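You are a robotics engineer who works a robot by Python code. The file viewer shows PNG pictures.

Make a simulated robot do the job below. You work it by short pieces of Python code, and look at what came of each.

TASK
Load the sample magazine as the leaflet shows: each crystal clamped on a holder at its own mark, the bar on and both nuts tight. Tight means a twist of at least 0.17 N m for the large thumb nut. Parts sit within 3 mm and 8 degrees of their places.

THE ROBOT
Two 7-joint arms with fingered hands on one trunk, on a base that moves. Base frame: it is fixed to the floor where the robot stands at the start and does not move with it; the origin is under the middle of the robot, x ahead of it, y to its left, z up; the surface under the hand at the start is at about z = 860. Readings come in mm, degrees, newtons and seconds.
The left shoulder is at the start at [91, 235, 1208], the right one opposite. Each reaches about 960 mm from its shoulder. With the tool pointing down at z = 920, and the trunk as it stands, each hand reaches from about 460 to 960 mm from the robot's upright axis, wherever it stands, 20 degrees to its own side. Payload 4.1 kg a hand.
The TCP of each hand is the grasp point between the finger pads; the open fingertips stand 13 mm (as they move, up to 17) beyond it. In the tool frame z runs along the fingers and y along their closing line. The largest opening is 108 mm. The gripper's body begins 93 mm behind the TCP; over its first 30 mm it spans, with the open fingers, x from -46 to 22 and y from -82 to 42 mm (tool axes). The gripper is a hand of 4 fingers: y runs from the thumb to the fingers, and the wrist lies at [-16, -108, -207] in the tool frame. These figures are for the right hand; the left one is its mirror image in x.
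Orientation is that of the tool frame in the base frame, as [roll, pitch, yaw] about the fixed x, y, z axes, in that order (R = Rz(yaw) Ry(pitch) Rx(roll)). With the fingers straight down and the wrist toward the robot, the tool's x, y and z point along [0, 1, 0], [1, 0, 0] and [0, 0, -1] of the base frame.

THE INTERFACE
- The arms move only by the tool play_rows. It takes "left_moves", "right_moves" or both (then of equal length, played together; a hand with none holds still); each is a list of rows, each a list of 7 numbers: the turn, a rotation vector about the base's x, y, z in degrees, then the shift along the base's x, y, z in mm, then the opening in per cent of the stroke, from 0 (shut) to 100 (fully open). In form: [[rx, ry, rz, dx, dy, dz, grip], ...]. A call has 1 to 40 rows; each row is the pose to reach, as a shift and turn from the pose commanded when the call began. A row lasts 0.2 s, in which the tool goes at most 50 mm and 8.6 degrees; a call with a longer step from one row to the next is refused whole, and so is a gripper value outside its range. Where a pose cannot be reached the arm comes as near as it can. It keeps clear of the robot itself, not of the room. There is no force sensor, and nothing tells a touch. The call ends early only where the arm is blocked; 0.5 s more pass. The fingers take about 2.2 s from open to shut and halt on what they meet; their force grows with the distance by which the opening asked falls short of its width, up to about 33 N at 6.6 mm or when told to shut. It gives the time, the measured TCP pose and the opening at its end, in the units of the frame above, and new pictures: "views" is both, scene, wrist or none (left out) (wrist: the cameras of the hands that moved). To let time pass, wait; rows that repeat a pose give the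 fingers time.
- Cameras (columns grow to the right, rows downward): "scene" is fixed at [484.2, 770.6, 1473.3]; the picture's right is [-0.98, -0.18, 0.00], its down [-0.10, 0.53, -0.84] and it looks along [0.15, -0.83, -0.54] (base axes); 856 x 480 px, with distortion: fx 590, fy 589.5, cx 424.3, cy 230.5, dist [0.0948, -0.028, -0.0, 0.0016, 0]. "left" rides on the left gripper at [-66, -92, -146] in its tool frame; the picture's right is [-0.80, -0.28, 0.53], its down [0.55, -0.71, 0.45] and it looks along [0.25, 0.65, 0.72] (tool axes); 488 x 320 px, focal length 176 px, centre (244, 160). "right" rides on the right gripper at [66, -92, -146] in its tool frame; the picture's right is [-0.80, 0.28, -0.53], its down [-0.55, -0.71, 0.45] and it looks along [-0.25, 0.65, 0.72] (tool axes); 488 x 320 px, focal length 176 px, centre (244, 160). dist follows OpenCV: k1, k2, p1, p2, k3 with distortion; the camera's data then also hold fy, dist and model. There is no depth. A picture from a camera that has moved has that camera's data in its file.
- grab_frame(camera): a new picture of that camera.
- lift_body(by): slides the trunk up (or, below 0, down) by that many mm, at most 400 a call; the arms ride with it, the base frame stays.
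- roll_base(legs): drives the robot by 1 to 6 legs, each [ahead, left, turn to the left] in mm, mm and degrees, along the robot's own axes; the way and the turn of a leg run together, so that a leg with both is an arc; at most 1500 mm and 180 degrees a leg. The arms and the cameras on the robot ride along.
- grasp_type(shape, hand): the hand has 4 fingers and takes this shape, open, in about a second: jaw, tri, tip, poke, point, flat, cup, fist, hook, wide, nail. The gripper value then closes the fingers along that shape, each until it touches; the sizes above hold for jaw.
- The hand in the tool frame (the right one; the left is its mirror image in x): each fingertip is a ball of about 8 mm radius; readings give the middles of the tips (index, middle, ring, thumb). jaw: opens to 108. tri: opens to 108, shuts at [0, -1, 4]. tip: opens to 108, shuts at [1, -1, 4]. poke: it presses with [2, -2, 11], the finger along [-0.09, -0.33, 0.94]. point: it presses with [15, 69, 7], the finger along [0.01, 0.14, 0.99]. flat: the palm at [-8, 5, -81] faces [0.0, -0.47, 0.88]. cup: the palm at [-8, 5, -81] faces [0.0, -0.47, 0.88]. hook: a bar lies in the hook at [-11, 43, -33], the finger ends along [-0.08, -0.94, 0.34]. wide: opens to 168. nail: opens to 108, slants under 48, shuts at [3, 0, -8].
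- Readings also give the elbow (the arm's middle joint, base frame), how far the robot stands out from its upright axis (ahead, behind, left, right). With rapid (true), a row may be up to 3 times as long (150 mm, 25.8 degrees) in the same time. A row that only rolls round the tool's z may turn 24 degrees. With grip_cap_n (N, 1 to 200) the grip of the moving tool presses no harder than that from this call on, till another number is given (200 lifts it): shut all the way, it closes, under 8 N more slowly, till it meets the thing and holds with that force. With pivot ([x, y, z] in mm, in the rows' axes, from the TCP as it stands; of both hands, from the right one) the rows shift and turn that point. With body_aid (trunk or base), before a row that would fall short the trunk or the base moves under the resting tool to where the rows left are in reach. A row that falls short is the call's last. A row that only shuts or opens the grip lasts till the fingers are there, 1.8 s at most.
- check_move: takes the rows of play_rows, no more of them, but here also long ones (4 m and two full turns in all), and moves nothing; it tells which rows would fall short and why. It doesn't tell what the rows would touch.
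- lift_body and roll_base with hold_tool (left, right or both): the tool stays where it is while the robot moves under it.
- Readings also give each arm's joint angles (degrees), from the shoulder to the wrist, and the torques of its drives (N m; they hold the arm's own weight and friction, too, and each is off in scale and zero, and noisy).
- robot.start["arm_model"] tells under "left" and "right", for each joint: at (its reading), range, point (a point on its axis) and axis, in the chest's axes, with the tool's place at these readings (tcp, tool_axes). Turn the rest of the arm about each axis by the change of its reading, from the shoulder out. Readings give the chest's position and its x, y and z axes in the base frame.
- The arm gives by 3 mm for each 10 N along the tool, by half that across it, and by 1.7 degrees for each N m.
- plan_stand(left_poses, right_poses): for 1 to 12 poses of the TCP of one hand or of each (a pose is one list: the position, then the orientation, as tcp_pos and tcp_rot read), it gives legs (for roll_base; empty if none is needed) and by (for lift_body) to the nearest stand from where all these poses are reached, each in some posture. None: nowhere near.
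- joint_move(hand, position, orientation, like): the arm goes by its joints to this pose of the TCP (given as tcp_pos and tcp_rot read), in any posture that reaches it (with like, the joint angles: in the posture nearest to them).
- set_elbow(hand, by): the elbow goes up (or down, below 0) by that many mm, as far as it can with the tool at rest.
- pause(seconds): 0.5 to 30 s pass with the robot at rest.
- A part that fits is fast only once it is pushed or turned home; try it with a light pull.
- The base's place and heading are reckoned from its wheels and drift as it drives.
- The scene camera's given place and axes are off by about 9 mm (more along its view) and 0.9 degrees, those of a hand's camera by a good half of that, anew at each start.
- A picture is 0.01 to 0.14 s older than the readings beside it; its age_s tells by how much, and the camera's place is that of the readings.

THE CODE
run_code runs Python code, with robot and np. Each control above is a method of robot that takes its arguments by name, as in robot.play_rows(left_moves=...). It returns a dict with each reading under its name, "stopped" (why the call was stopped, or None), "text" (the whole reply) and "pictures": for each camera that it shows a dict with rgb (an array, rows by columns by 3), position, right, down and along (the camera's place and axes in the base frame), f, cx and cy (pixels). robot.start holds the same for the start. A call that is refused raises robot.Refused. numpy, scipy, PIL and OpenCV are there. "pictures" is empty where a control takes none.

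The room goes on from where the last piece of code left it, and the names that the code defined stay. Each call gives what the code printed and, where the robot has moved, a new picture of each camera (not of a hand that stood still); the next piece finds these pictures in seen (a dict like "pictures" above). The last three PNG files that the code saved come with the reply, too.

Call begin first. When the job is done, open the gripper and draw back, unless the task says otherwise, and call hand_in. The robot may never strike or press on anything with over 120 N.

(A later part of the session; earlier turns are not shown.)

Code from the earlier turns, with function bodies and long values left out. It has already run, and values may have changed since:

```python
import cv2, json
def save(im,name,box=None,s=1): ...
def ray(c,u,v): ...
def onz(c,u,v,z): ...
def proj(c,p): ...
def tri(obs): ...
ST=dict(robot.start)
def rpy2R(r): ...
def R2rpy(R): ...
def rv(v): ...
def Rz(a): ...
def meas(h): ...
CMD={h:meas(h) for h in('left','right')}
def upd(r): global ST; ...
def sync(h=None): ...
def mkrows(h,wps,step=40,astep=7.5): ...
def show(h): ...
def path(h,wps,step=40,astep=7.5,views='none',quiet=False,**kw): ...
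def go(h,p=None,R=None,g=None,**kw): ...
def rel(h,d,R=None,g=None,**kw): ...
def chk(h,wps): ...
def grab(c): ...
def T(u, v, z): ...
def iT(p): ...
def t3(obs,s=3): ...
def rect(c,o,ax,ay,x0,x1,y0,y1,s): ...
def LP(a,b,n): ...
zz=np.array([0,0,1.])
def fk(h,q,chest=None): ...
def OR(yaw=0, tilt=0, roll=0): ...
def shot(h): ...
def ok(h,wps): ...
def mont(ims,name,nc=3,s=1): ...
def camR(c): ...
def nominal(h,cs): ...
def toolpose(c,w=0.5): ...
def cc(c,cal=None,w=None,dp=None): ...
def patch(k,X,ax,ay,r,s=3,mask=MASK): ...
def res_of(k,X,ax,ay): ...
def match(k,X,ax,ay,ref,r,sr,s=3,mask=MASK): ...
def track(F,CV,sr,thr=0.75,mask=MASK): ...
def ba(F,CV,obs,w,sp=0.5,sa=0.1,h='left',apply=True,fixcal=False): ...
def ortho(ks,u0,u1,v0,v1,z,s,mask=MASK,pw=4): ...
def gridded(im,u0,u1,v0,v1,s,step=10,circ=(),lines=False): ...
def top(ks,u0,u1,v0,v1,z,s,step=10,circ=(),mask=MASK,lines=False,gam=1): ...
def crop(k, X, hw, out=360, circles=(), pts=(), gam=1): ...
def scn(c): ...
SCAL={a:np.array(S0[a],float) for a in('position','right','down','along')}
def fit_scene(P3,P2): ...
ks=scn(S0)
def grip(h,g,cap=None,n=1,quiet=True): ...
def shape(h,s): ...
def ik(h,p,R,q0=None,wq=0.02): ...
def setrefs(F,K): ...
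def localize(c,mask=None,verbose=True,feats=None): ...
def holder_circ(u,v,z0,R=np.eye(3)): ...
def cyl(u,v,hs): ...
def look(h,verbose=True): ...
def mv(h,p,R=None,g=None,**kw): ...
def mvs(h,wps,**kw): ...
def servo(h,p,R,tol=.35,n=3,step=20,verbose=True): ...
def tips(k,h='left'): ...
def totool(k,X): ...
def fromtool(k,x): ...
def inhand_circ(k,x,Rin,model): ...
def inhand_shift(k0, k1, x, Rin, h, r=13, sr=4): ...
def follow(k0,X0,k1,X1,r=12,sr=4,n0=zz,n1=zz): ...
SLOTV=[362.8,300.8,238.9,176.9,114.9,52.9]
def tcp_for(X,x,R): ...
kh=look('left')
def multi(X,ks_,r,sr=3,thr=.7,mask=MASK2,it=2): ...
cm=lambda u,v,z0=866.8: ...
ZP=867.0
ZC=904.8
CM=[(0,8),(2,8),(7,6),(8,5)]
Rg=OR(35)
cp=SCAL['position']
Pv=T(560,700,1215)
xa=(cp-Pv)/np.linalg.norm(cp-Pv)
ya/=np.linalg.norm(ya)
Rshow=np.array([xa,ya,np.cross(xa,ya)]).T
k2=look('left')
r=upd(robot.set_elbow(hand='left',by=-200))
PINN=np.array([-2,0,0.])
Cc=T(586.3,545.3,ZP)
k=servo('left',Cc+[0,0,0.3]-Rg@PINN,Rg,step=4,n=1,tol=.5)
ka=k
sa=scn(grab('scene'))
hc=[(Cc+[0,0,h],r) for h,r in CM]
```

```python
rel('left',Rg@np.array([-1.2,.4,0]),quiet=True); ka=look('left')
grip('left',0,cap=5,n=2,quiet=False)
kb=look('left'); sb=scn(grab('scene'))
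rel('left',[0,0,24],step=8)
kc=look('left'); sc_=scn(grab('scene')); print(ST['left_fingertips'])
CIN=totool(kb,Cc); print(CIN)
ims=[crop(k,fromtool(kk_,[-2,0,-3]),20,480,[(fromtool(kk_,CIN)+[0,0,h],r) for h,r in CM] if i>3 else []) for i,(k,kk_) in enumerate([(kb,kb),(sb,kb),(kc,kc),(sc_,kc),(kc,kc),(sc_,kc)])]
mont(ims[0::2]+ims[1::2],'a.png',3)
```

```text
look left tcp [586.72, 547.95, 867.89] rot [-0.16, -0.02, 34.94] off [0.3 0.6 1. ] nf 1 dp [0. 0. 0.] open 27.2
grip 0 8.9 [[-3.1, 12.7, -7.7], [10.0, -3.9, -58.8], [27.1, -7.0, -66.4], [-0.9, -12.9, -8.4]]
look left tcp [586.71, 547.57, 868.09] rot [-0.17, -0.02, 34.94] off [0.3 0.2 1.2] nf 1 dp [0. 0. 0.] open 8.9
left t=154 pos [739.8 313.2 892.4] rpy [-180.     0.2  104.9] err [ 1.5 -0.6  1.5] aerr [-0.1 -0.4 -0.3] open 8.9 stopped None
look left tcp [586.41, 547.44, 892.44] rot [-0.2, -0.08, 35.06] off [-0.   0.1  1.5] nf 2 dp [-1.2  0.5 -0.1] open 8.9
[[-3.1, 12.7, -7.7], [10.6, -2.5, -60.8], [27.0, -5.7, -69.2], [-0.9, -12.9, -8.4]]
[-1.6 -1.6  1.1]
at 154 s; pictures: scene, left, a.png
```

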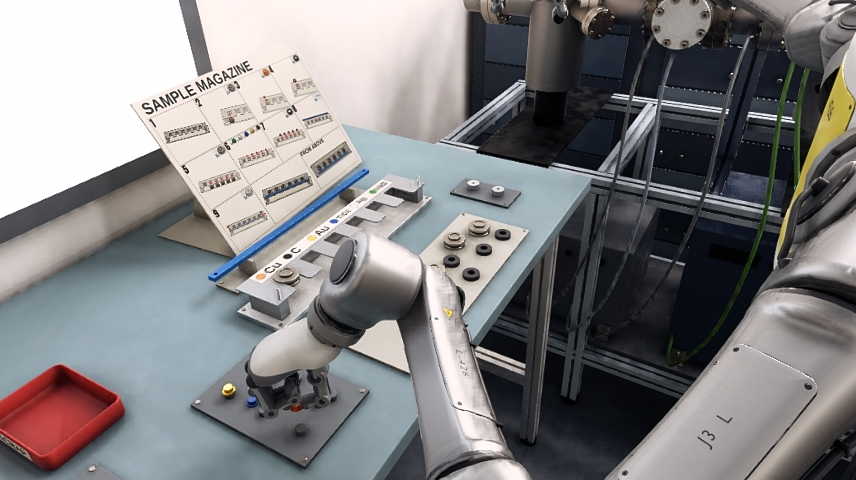

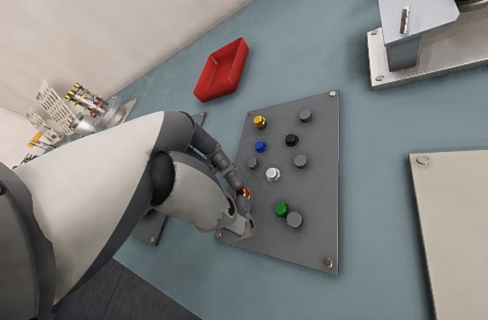

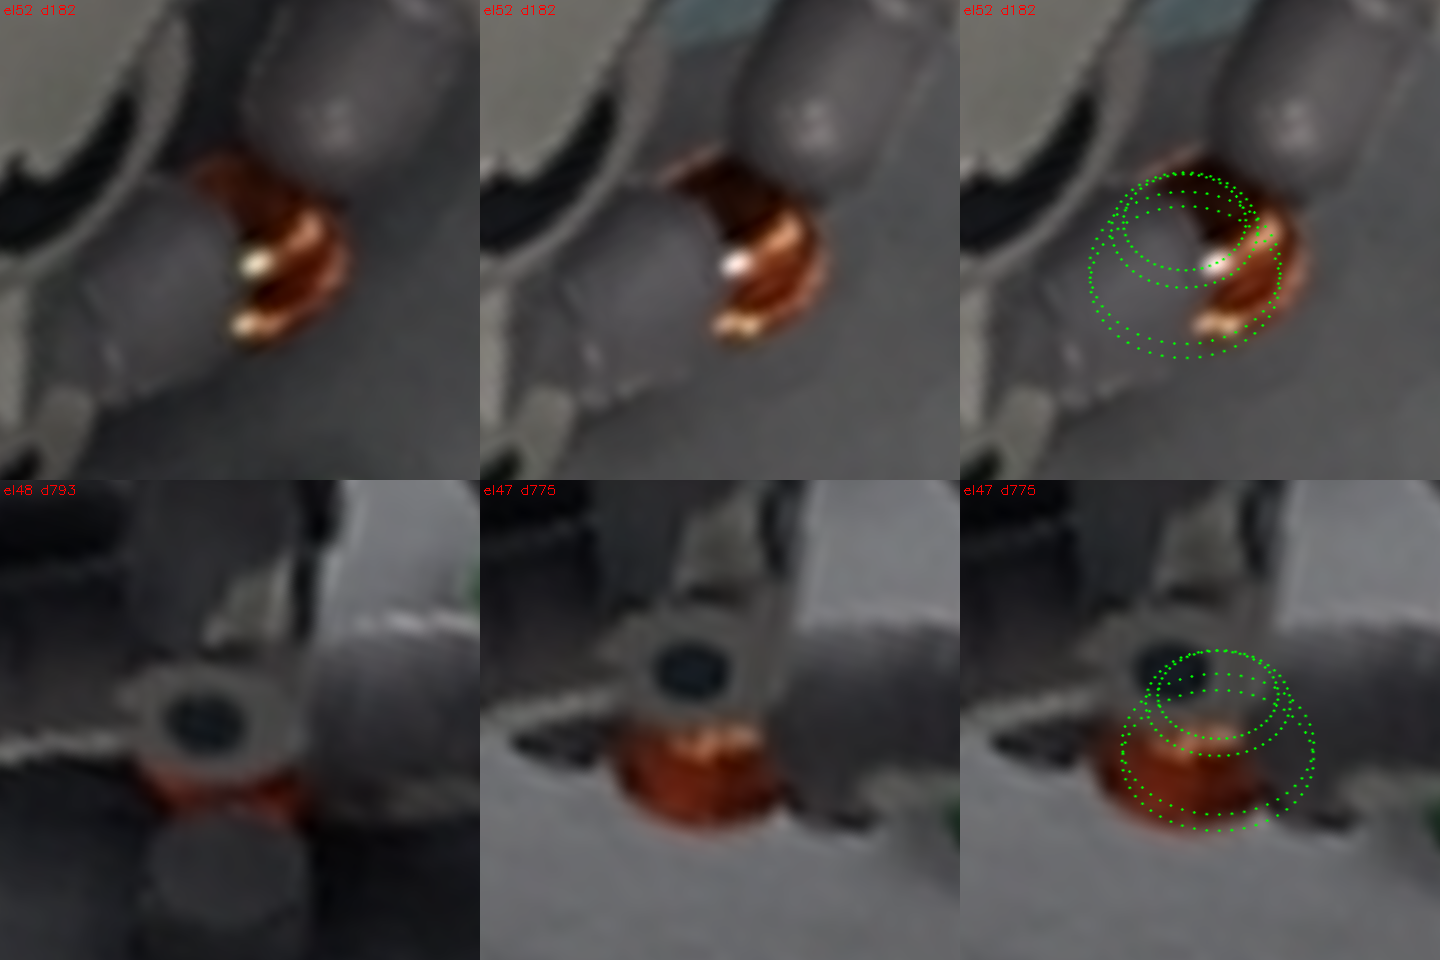

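```python
CR=kb['tR'].T
def mshift(k0,x0,k1,x1,Rin,h,maskf,r=11,sr=4,s=6):
    # masked match of a part seen at tool-frame place x0 in k0 against x1 in k1; returns refined x1 (same z)
    X0=fromtool(k0,x0+Rin[:,2]*h); X1=fromtool(k1,x1+Rin[:,2]*h)
    a=patch(k0,X0,k0['tR'][:,0],k0['tR'][:,1],r,s,None); b=patch(k1,X1,k1['tR'][:,0],k1['tR'][:,1],r+sr,s,None)
    xs=np.arange(-r,r+1e-6,1/s); A,B=np.meshgrid(xs,-xs); m=maskf(A,B).astype(np.float32)
    res=cv2.matchTemplate(b,a,cv2.TM_CCOEFF_NORMED,mask=np.dstack([m]*3)); j,i=np.unravel_index(np.nanargmax(res),res.shape)
    return x1+np.array([i/s-sr,-(j/s-sr),0]),float(res[j,i])
x0=totool(ka,Cc); print(x0)
mf=lambda A,B:(np.hypot(A,B)<10.5)&(A<-2)&(np.abs(B)<6.5)
for kx in (kb,kc):
    print(mshift(ka,x0,kx,np.array([-1.8,.5,x0[2]]),CR,1,mf))
CIN=np.array([-1.8,.5,1.0])
Rc=OR(0)@(Rg.T@kb['tR'])
mvs('left',[(T(600,540,950),Rg),(T(755,SLOTV[0],950),Rc)])
PK=T(765.2,362.4,ZC-10+20.5)
k=servo('left',tcp_for(PK+[0,0,22],CIN,Rc),Rc,n=1)
ims=[crop(ka,Cc+[0,0,3],14,480,[(Cc+[0,0,h],r) for h,r in CM]),crop(kc,fromtool(kc,CIN)+[0,0,3],14,480,inhand_circ(kc,CIN,CR,CM)),crop(k,fromtool(k,CIN)+[0,0,3],14,480,inhand_circ(k,CIN,CR,CM)),
top([k],745,785,342,382,PK[2],12,step=5,circ=[(765.2,362.4,8.6),(765.2,362.4,10.5)],mask=None),top([cc(kh['raw'])],745,785,342,382,PK[2],12,step=5,circ=[(765.2,362.4,8.6),(765.2,362.4,10.5)],mask=None),top([k2],745,785,342,382,PK[2],12,step=5,mask=None)]
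mont(ims,'a.png',3)
```

```text
[-1.9 -1.9  0.9]
(array([-1.8, -0.8,  0.9]), 0.8256409764289856)
(array([-2.1, -0.5,  0.9]), 0.8460401892662048)
 servo err [-0.26, 0.11, -1.3] ang [0.03, 0.3, 0.07] nf 11
at 158 s; pictures: scene, left, a.png
```

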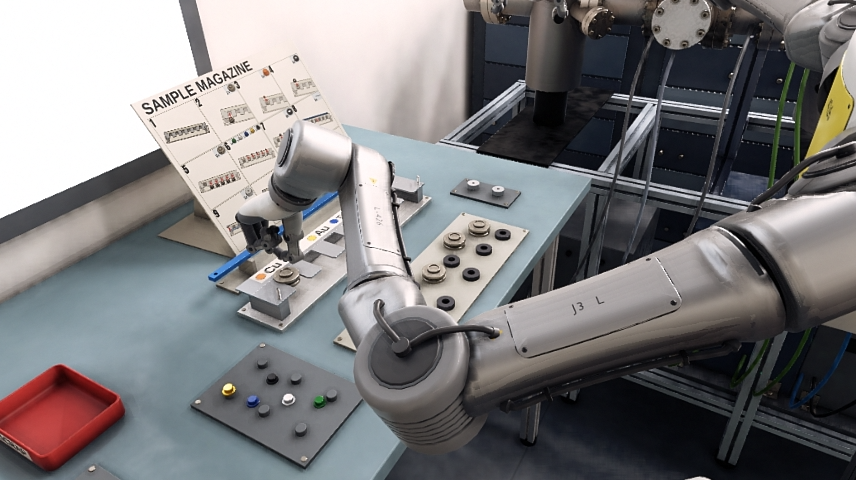

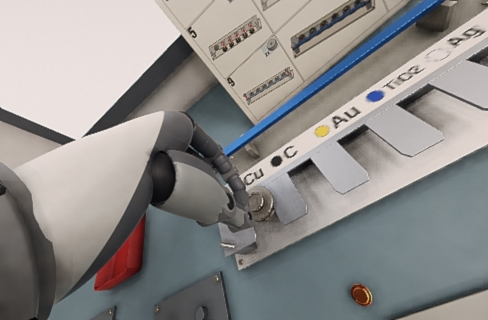

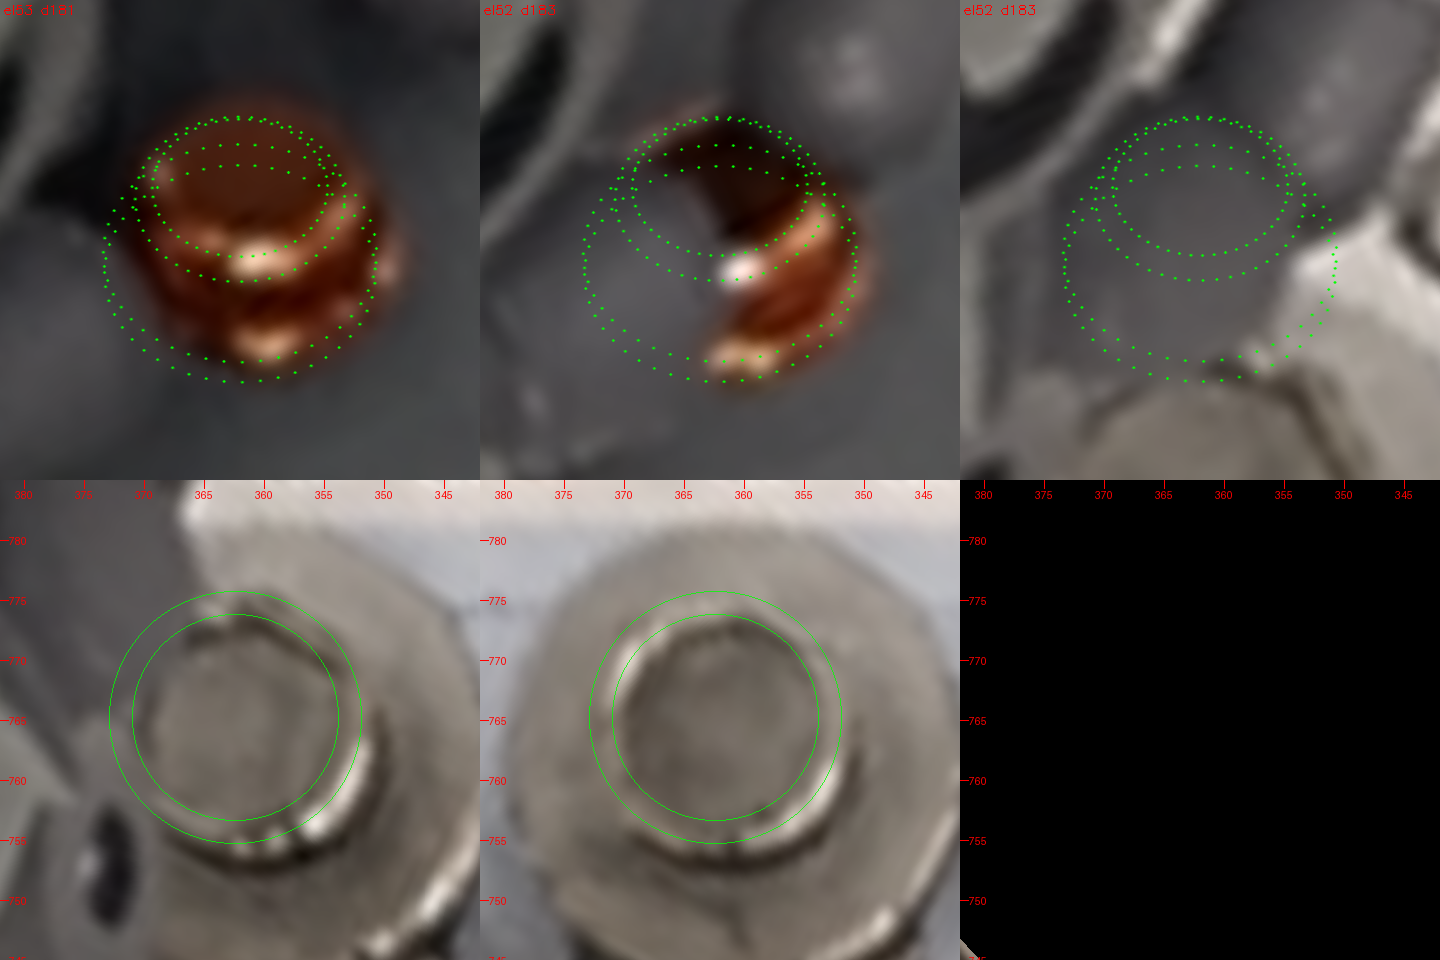

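```python
X=onz(k,361,294,866); print(iT(X))
ims=[crop(k,X,16,480)]
x=iT(X)
for du,dv,z,y in [(30,30,950,0),(-20,45,915,0),(0,10,900,0)]:
    mv('left',T(x[0]+du,x[1]+dv,z),OR(y),step=25); kx=look('left'); ims.append(crop(kx,X,16,480))
ims.append(crop(scn(grab('scene')),X,20,480))
mont(ims,'a.png',3)
```

```text
[659.8 318.9 866. ]
look left tcp [690.03, 349.39, 950.06] rot [0.2, 0.07, 0.15] off [-0.1  0.6  0.3] nf 12 dp [ 0.3  0.4 -0. ] open 0.0
look left tcp [638.56, 364.09, 916.04] rot [-0.22, -0.21, 0.09] off [-1.4  0.8  1.3] nf 9 dp [-0.1  0.2  0.8] open 0.0
look left tcp [660.5, 327.92, 899.9] rot [0.29, 0.51, -0.45] off [-0.7 -0.2  1.2] nf 10 dp [-0.2  0.1 -0.8] open 0.0
at 161 s; pictures: scene, left, a.png
```

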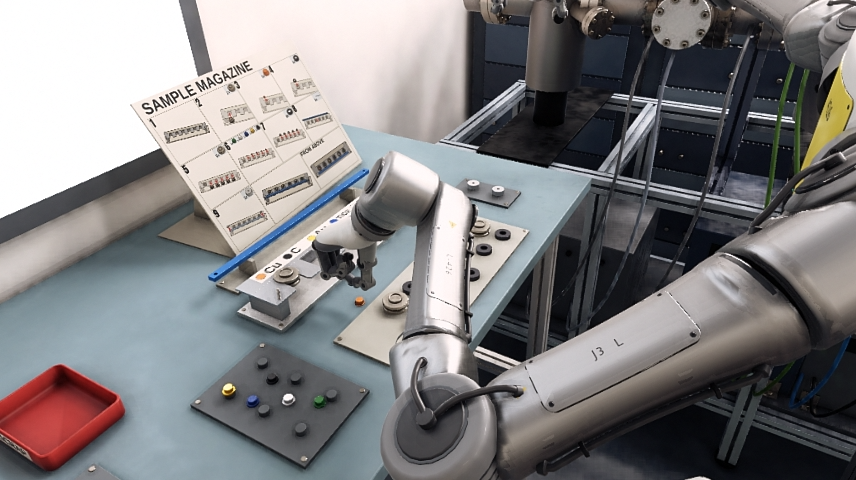

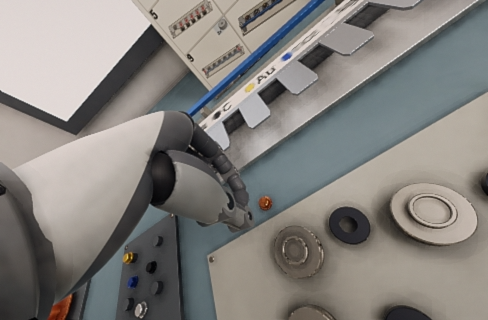

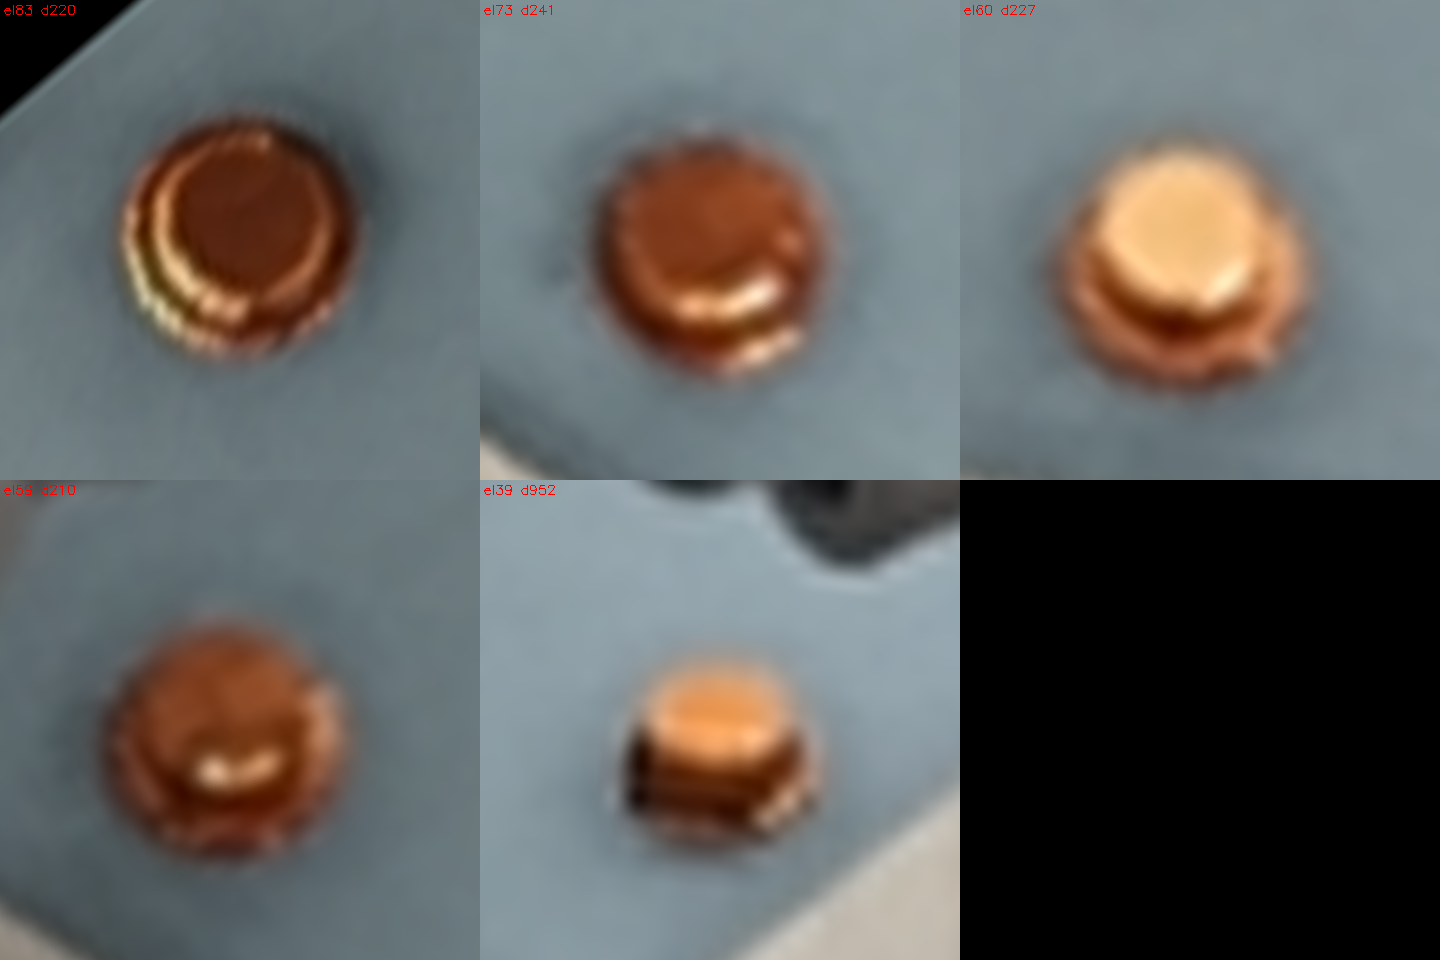

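```python
kx=look('left')
ZT=863.0
def find_crystal(k,u,v,z0,name='a.png',extra=[]):
    return top([k],u-16,u+16,v-16,v+16,z0+7.5,15,step=5,circ=[(u,v,6)],mask=None)
grip('left',25)
mv('left',T(659,321,885),OR(),step=10); ky=look('left')
mv('left',T(670,345,900),OR(-30),step=10); kz=look('left')
mv('left',T(659,321,885),OR(),step=10); kw_=look('left')
mont([find_crystal(k_,659.5,319,ZT) for k_ in (kx,ky,kz)]+[crop(k_,T(659.5,319,ZT+4),16,480,[(T(659.5,319,ZT+h),r) for h,r in CM]) for k_ in (kx,ky,kz)],'a.png',3)
```

```text
look left tcp [660.47, 327.92, 899.92] rot [0.29, 0.51, -0.45] off [-0.7 -0.2  1.2] nf 10 dp [-0.2  0.1 -0.8] open 0.0
look left tcp [659.27, 322.08, 884.59] rot [-0.35, -0.4, 0.04] off [-0.4  0.8  0.8] nf 6 dp [-0.9  1.2  0.1] open 26.1
look left tcp [670.3, 344.59, 900.56] rot [-0.23, 0.06, -30.02] off [-0.1  0.4  1.4] nf 14 dp [-0.4 -0.2 -0.6] open 26.1
look left tcp [657.71, 321.1, 884.79] rot [0.24, -0.05, 0.2] off [-1.4  0.5  1.2] nf 6 dp [-0.5 -0.4  0.4] open 26.1
at 166 s; pictures: scene, left, a.png
```

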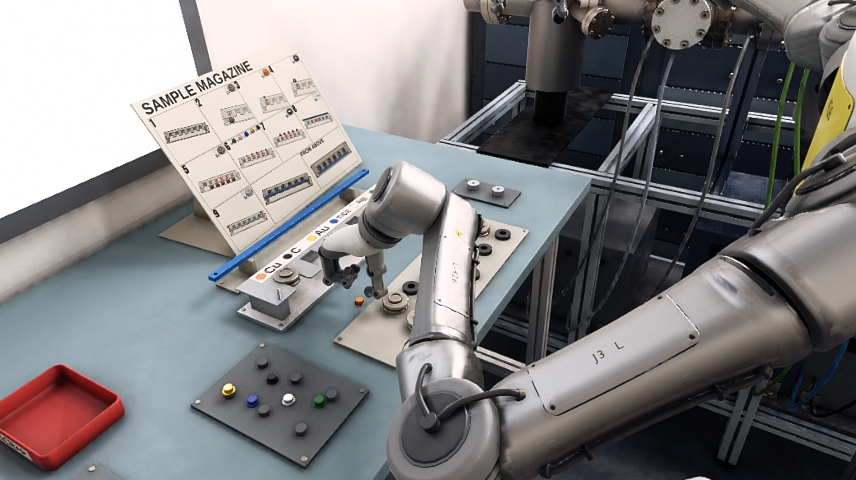

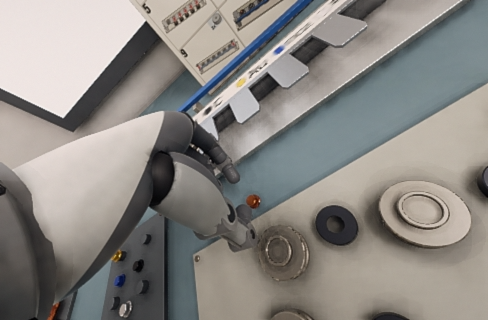

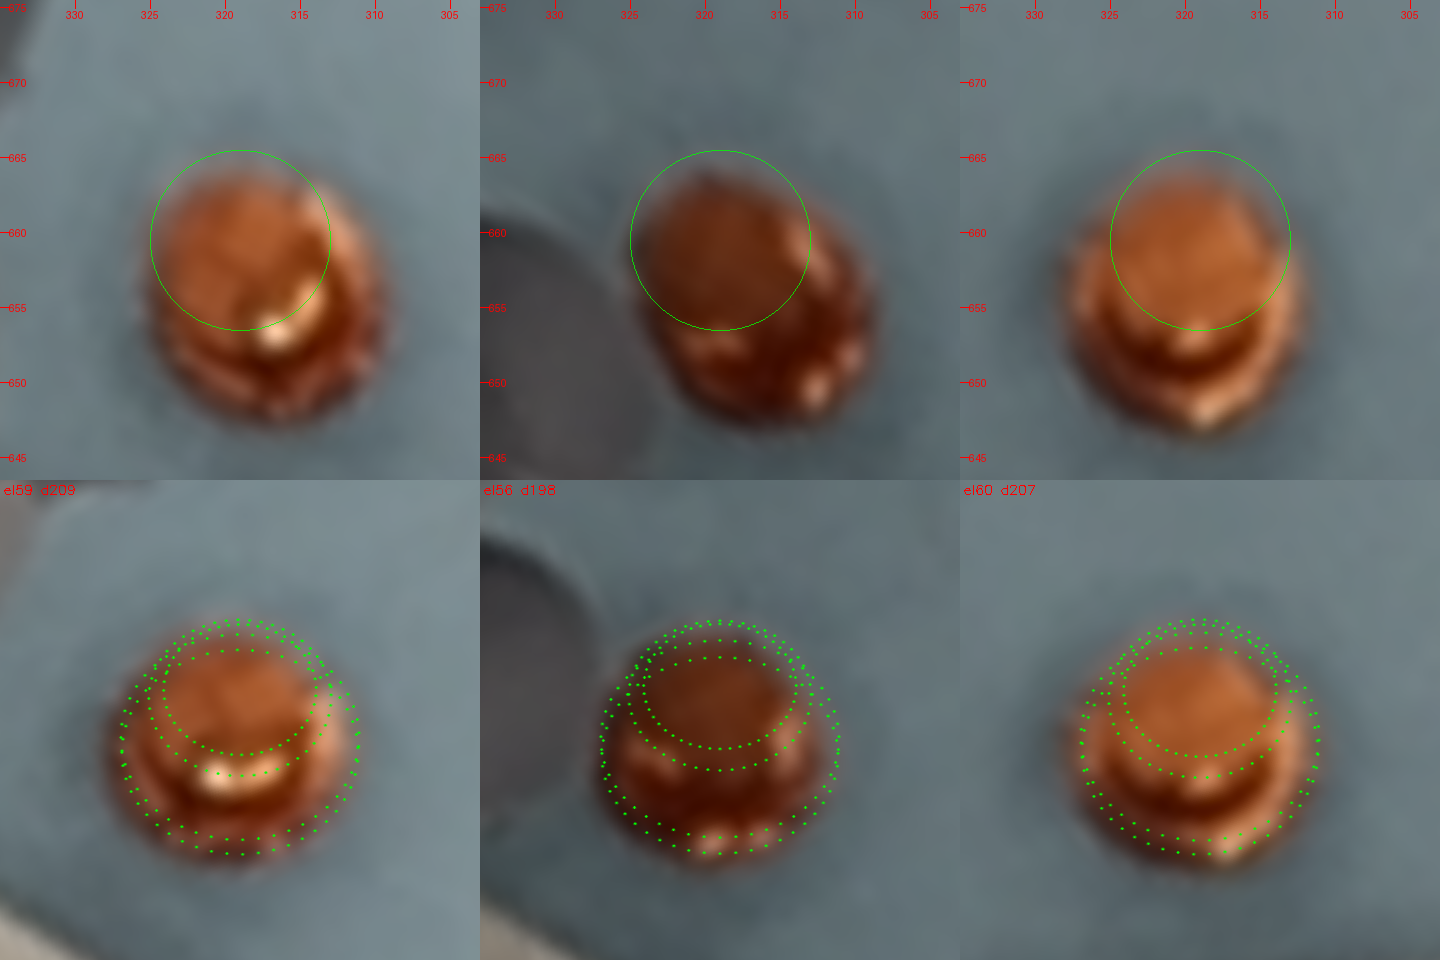

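```python
Cc=T(658,319.3,ZT); Rg=OR(55)
print(ik('left',Cc,Rg), ok('left',[(T(658,319,900),OR(0)),(T(658,319,900),Rg),(Cc,Rg)]))
r=upd(robot.set_elbow(hand='left',by=100)); print(r['stopped'],ST['left_joint angles'],iT(ST['left_elbow']))
print(ik('left',Cc,Rg), ok('left',[(T(658,319,900),OR(0)),(T(658,319,900),Rg),(Cc,Rg)]))
```

```text
(array([  51.8,   35.3,  -59.2,  102.4,   29.4, -114. ,  115.7]), np.float64(0.01676789870231345)) True
None [58.3, 57.2, -72.7, 116.0, 34.8, -71.1, 80.6] [ 357.9  621.5 1120.8]
(array([  57.9,   39.6,  -68. ,  104. ,   37.5, -109.7,  123.1]), np.float64(0.007960231025009704)) True
at 167 s; pictures: scene
```

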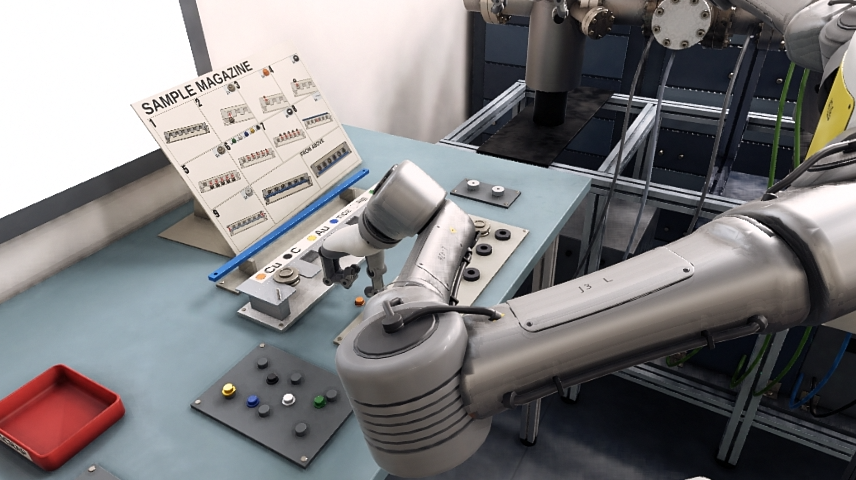

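```python
mvs('left',[(T(658,319,900),OR(0)),(T(658,319,900),Rg,22)]); k=look('left'); print(ST['left_joint angles'],iT(ST['left_elbow']))
k=servo('left',Cc+[0,0,12]-Rg@PINN,Rg,step=8,n=2,tol=.5)
k0=k
k=servo('left',Cc+[0,0,0.6]-Rg@PINN,Rg,step=4,n=1,tol=.5)
ka=k; sa=scn(grab('scene')); print([iT(t) for t in tips(ka)])
hc=[(Cc+[0,0,h],r) for h,r in CM]
mont([crop(k0,Cc+[0,0,5],25,480,hc),crop(ka,Cc+[0,0,5],25,480,hc),crop(sa,Cc+[0,0,8],30,480)],'a.png',3)
```

```text
look left tcp [659.04, 317.84, 899.82] rot [-0.12, -0.22, 55.24] off [-0.4 -0.6  1. ] nf 7 dp [0.2 0.6 0.1] open 23.8
[65.3, 43.8, -72.4, 108.5, 45.9, -109.6, 128.3] [ 415.7  543.4 1112.5]
 servo err [-0.68, 0.29, -0.11] ang [0.13, -0.11, -0.44] nf 7
 servo err [1.1, -0.06, 0.03] ang [0.25, -0.04, 0.07] nf 7
 servo err [-0.04, 0.35, 0.38] ang [-0.24, 0.35, 0.03] nf 7
[array([669.6, 336.2, 870.5]), array([646.8, 322.7, 915. ]), array([630.1, 330.1, 923.8]), array([645.3, 304. , 873.6])]
at 172 s; pictures: scene, left, a.png
```

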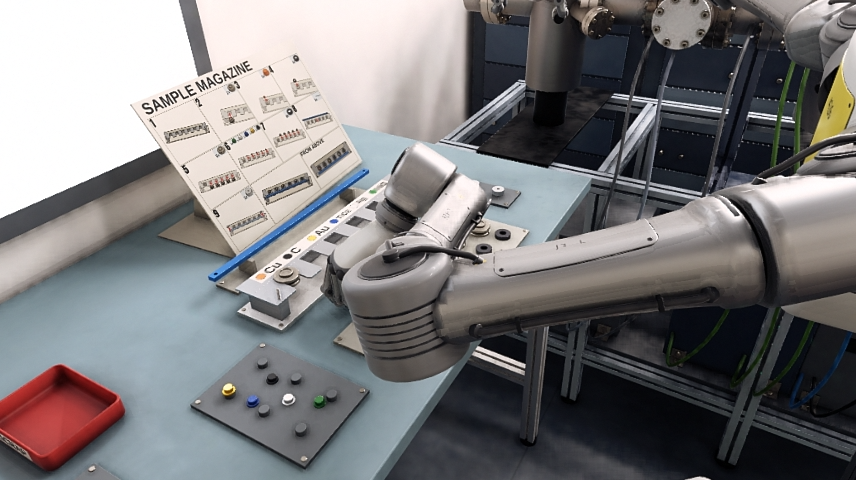

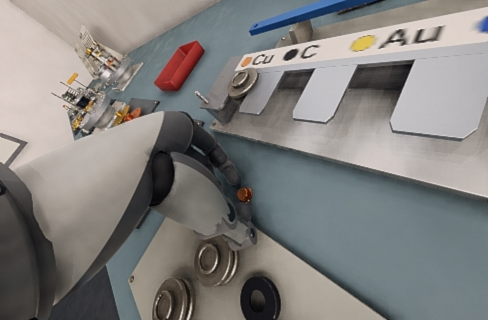

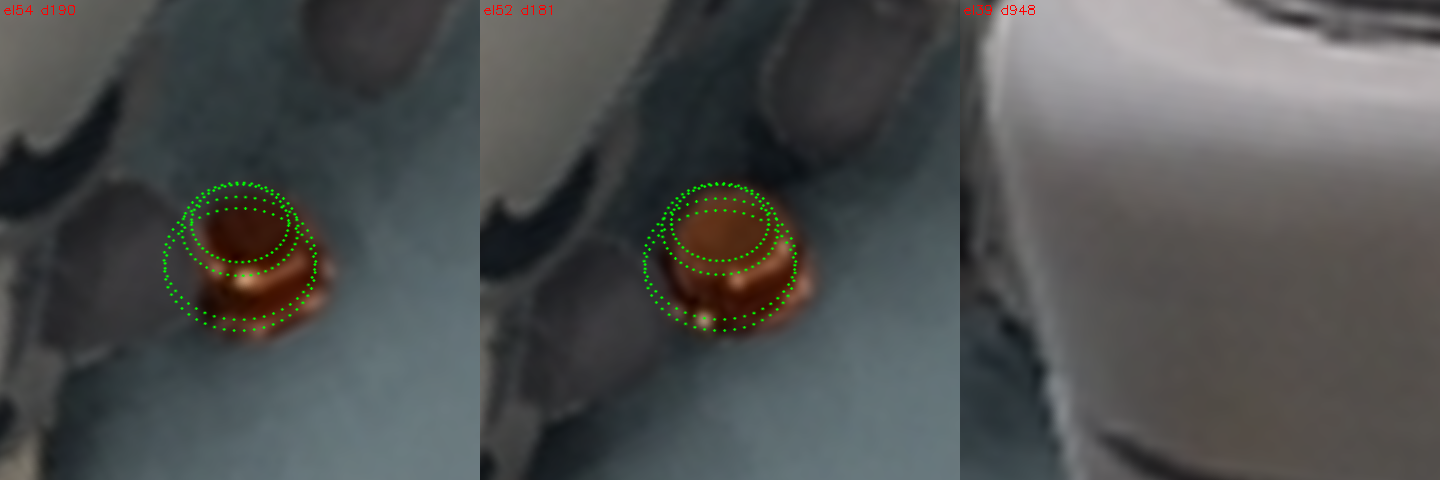

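```python
ZT=860.7; Cc=T(659.4,320.3,ZT); hc=[(Cc+[0,0,h],r) for h,r in CM]
mont([crop(k_,Cc+[0,0,4],14,480,hc) for k_ in (kx,ky,kz,kw_,k0,ka)],'a.png',3)
```

```text
at 172 s; pictures: a.png
```

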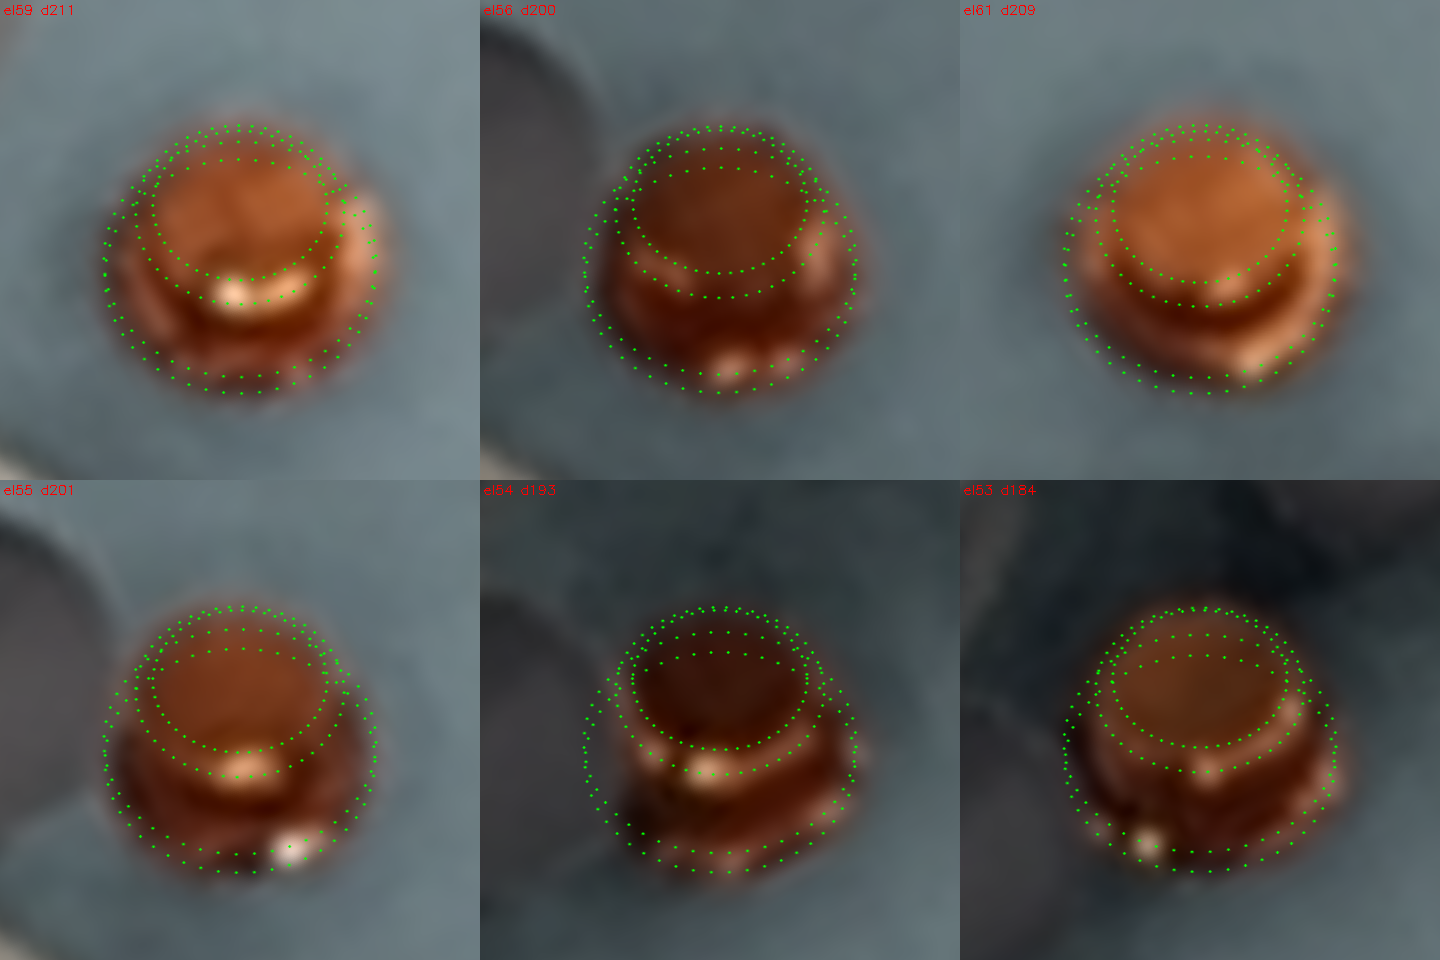

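```python
Cc=T(659.4,320.2,ZT)
k=servo('left',Cc+[0,0,3]-Rg@PINN,Rg,step=4,n=2,tol=.35)
k=servo('left',Cc+[0,0,0.5]-Rg@PINN,Rg,step=4,n=1,tol=.5)
ka=k; x0=totool(ka,Cc); print('rel',x0); CR=ka['tR'].T
grip('left',0,cap=2.5,n=2,quiet=False)
kb=look('left'); print(mshift(ka,x0,kb,np.array([-2,0,x0[2]]),CR,1,mf))
rel('left',[0,0,4],step=4)
ims=[]; seq=[kb]
def watch(n,dt=1.5,h='left'):
    for i in range(n):
        kc=look(h,False); seq.append(kc); print('t %.1f'%ST['t'],iT(kc['tp']),ST[h+'_opening'],ST[h+'_fingertips'][0],ST[h+'_fingertips'][3],mshift(ka,x0,kc,np.array([-2,0,x0[2]]),CR,1,mf))
        if i<n-1: upd(robot.pause(seconds=dt))
watch(5)
mont([crop(k_,fromtool(k_,np.array([-2,0,-3.])),16,480) for k_ in seq],'a.png',3)
```

```text
servo err [-0.52, -0.43, 0.2] ang [-0.05, -0.03, 0.11] nf 7
 servo err [-0.04, -0.27, 0.02] ang [-0.13, -0.02, 0.06] nf 7
 servo err [0.53, -0.16, 0.42] ang [0.43, 0.17, 0.09] nf 7
rel [-1.5 -0.2  0.9]
grip 0 8.4 [[-2.5, 12.1, -7.4], [9.3, -3.5, -54.8], [27.0, -6.8, -63.6], [-0.3, -13.3, -9.0]]
look left tcp [657.57, 321.93, 860.88] rot [0.45, 0.03, 55.1] off [-0.8 -0.2  1.2] nf 7 dp [-0.1 -0.2  0.6] open 8.4
(array([-2.5,  2.3,  0.9]), 0.9095413088798523)
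left t=175 pos [728.6  78.6 864.6] rpy [179.8  -0.5 125.1] err [-0.2  1.1  0.9] aerr [0.3 0.  0.1] open 8.2 stopped None
t 175.3 [657.9 321.7 864.6] 8.2 [-2.5, 11.3, -7.8] [-2.4, -11.3, -8.2] (array([-5.2,  0.7,  0.9]), 0.7269163727760315)
t 176.8 [657.7 321.6 865.1] 6.1 [-2.5, 10.4, -8.3] [-2.4, -11.3, -8.2] (array([-5.3, -0.5,  0.9]), 0.8115474581718445)
t 178.3 [657.7 321.6 865.1] 6.1 [-2.5, 10.4, -8.3] [-2.4, -11.3, -8.2] (array([-5.3, -0.5,  0.9]), 0.8106383085250854)
t 179.8 [657.7 321.6 865.1] 6.1 [-2.5, 10.4, -8.3] [-2.4, -11.3, -8.2] (array([-5.3, -0.5,  0.9]), 0.8221982717514038)
t 181.3 [657.7 321.5 865.1] 6.1 [-2.5, 10.4, -8.3] [-2.4, -11.3, -8.2] (array([-5.3, -0.3,  0.9]), 0.8135616183280945)
at 181 s; pictures: scene, left, a.png
```

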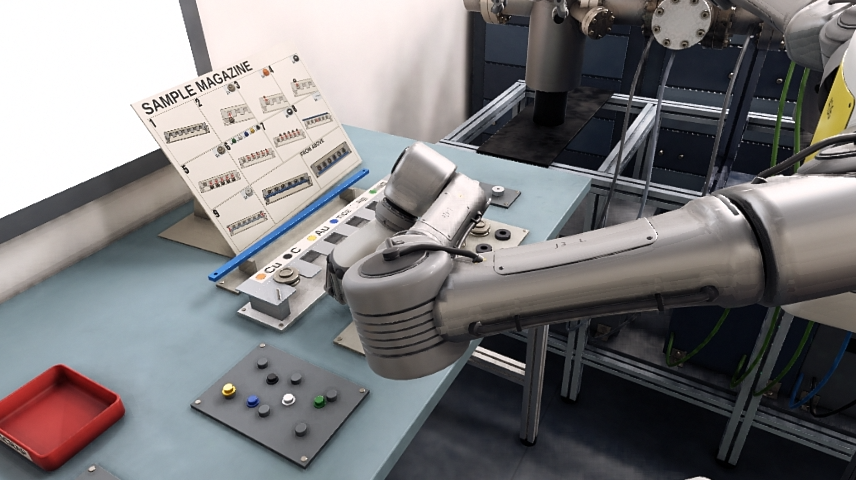

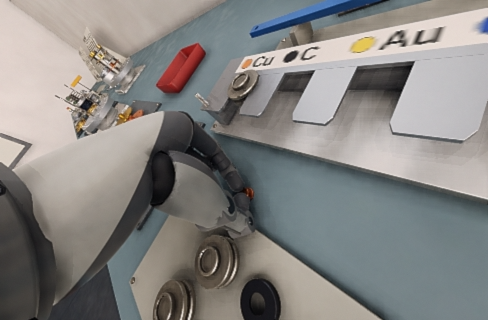

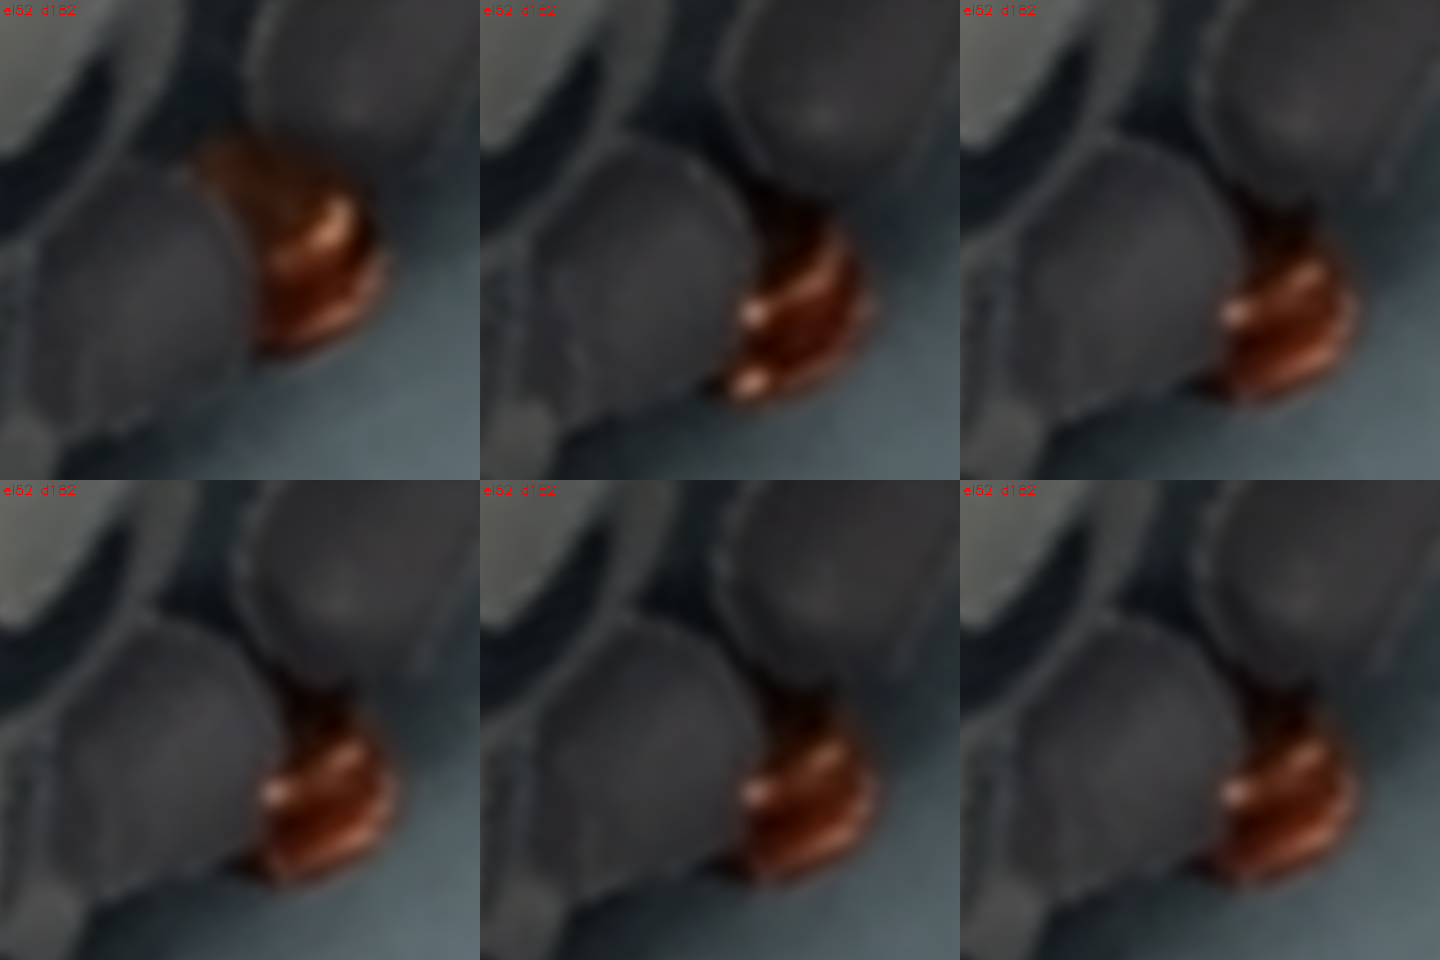

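```python
seq=[seq[-1]]
rel('left',[0,0,3.5],step=3.5)
watch(5,1.0)
mont([crop(k_,fromtool(k_,np.array([-2,0,0.])),16,480) for k_ in seq],'a.png',3)
```

```text
left t=182 pos [728.4  76.3 868.6] rpy [179.9  -0.5 125.1] err [-0.4 -1.2  1.4] aerr [0.2 0.1 0.1] open 6.1 stopped None
t 181.9 [658.2 321.5 868.2] 6.1 [-2.5, 10.4, -8.3] [-2.4, -10.5, -9.0] (array([-6. , -0.7,  0.9]), 0.8077954053878784)
t 182.9 [658.2 321.6 868.2] 5.6 [-2.5, 10.4, -8.3] [-1.9, -10.9, -8.9] (array([-6. ,  0.2,  0.9]), 0.6724228262901306)
t 183.9 [658.2 321.6 868.2] 5.6 [-2.5, 10.4, -8.3] [-1.9, -10.9, -8.9] (array([-6. ,  0.2,  0.9]), 0.6752278208732605)
t 184.9 [658.2 321.6 868.2] 5.6 [-2.5, 10.4, -8.3] [-1.9, -10.9, -8.9] (array([-6. ,  0.2,  0.9]), 0.6780664920806885)
t 185.9 [658.2 321.6 868.2] 5.6 [-2.5, 10.4, -8.3] [-1.9, -10.9, -8.9] (array([-6. ,  0. ,  0.9]), 0.6848570704460144)
at 186 s; pictures: scene, left, a.png
```

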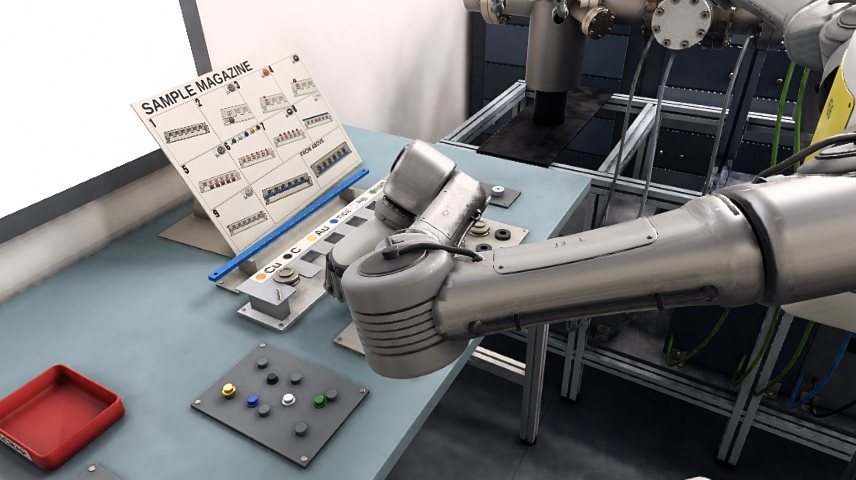

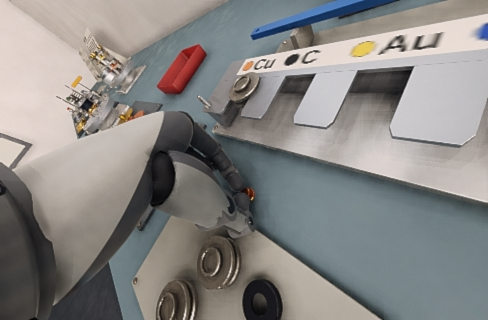

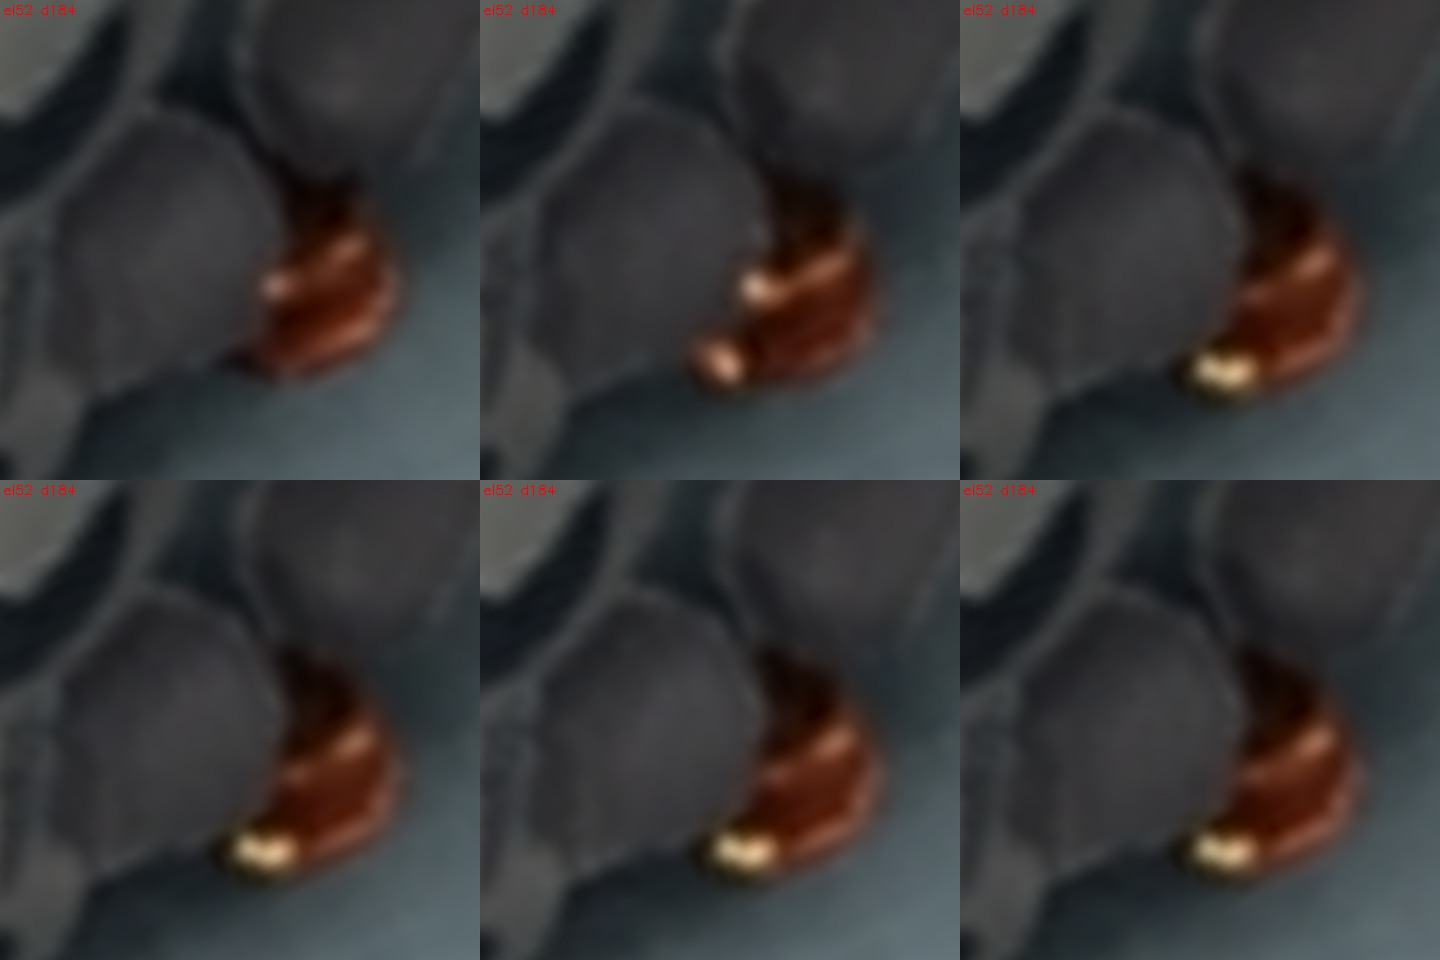

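```python
seq=[seq[-1]]
p0=CMD['left'][0].copy()
for i in range(2):
    path('left',[(p0+T(8,0,1),None,None,8),(p0+T(8,30,1),None,None,15),(p0+T(8,0,1),None,None,15),(p0+T(8,30,1),None,None,15)],quiet=True); watch(1)
    path('left',[(p0+T(8,30,1),Rz(-20)@CMD['left'][1]),(p0+T(8,0,1),CMD['left'][1],None,15)],astep=5,quiet=True); watch(1)
watch(1)
mont([crop(k_,fromtool(k_,np.array([-2,0,0.])),16,480) for k_ in seq],'a.png',3)
```

```text
t 187.9 [665.1 352.1 868.4] 4.6 [-2.5, 10.4, -8.3] [-2.4, -10.3, -8.5] (array([-6. , -1.2,  0.9]), 0.6668742895126343)
t 189.8 [665.6 321.1 869.3] 4.5 [-2.5, 10.4, -8.3] [-2.4, -10.3, -8.5] (array([-6. , -1.2,  0.9]), 0.7147836089134216)
t 191.7 [665.6 351.9 867.9] 4.5 [-2.5, 10.4, -8.3] [-2.4, -10.3, -8.5] (array([-6. , -2. ,  0.9]), 0.7420413494110107)
t 193.6 [665.5 321.9 869.5] 4.5 [-2.5, 10.4, -8.3] [-2.4, -10.3, -8.5] (array([-6. , -1. ,  0.9]), 0.5303528308868408)
t 193.6 [665.5 321.9 869.5] 4.5 [-2.5, 10.4, -8.3] [-2.4, -10.3, -8.5] (array([-6. , -1. ,  0.9]), 0.5305882692337036)
at 194 s; pictures: scene, left, a.png
```

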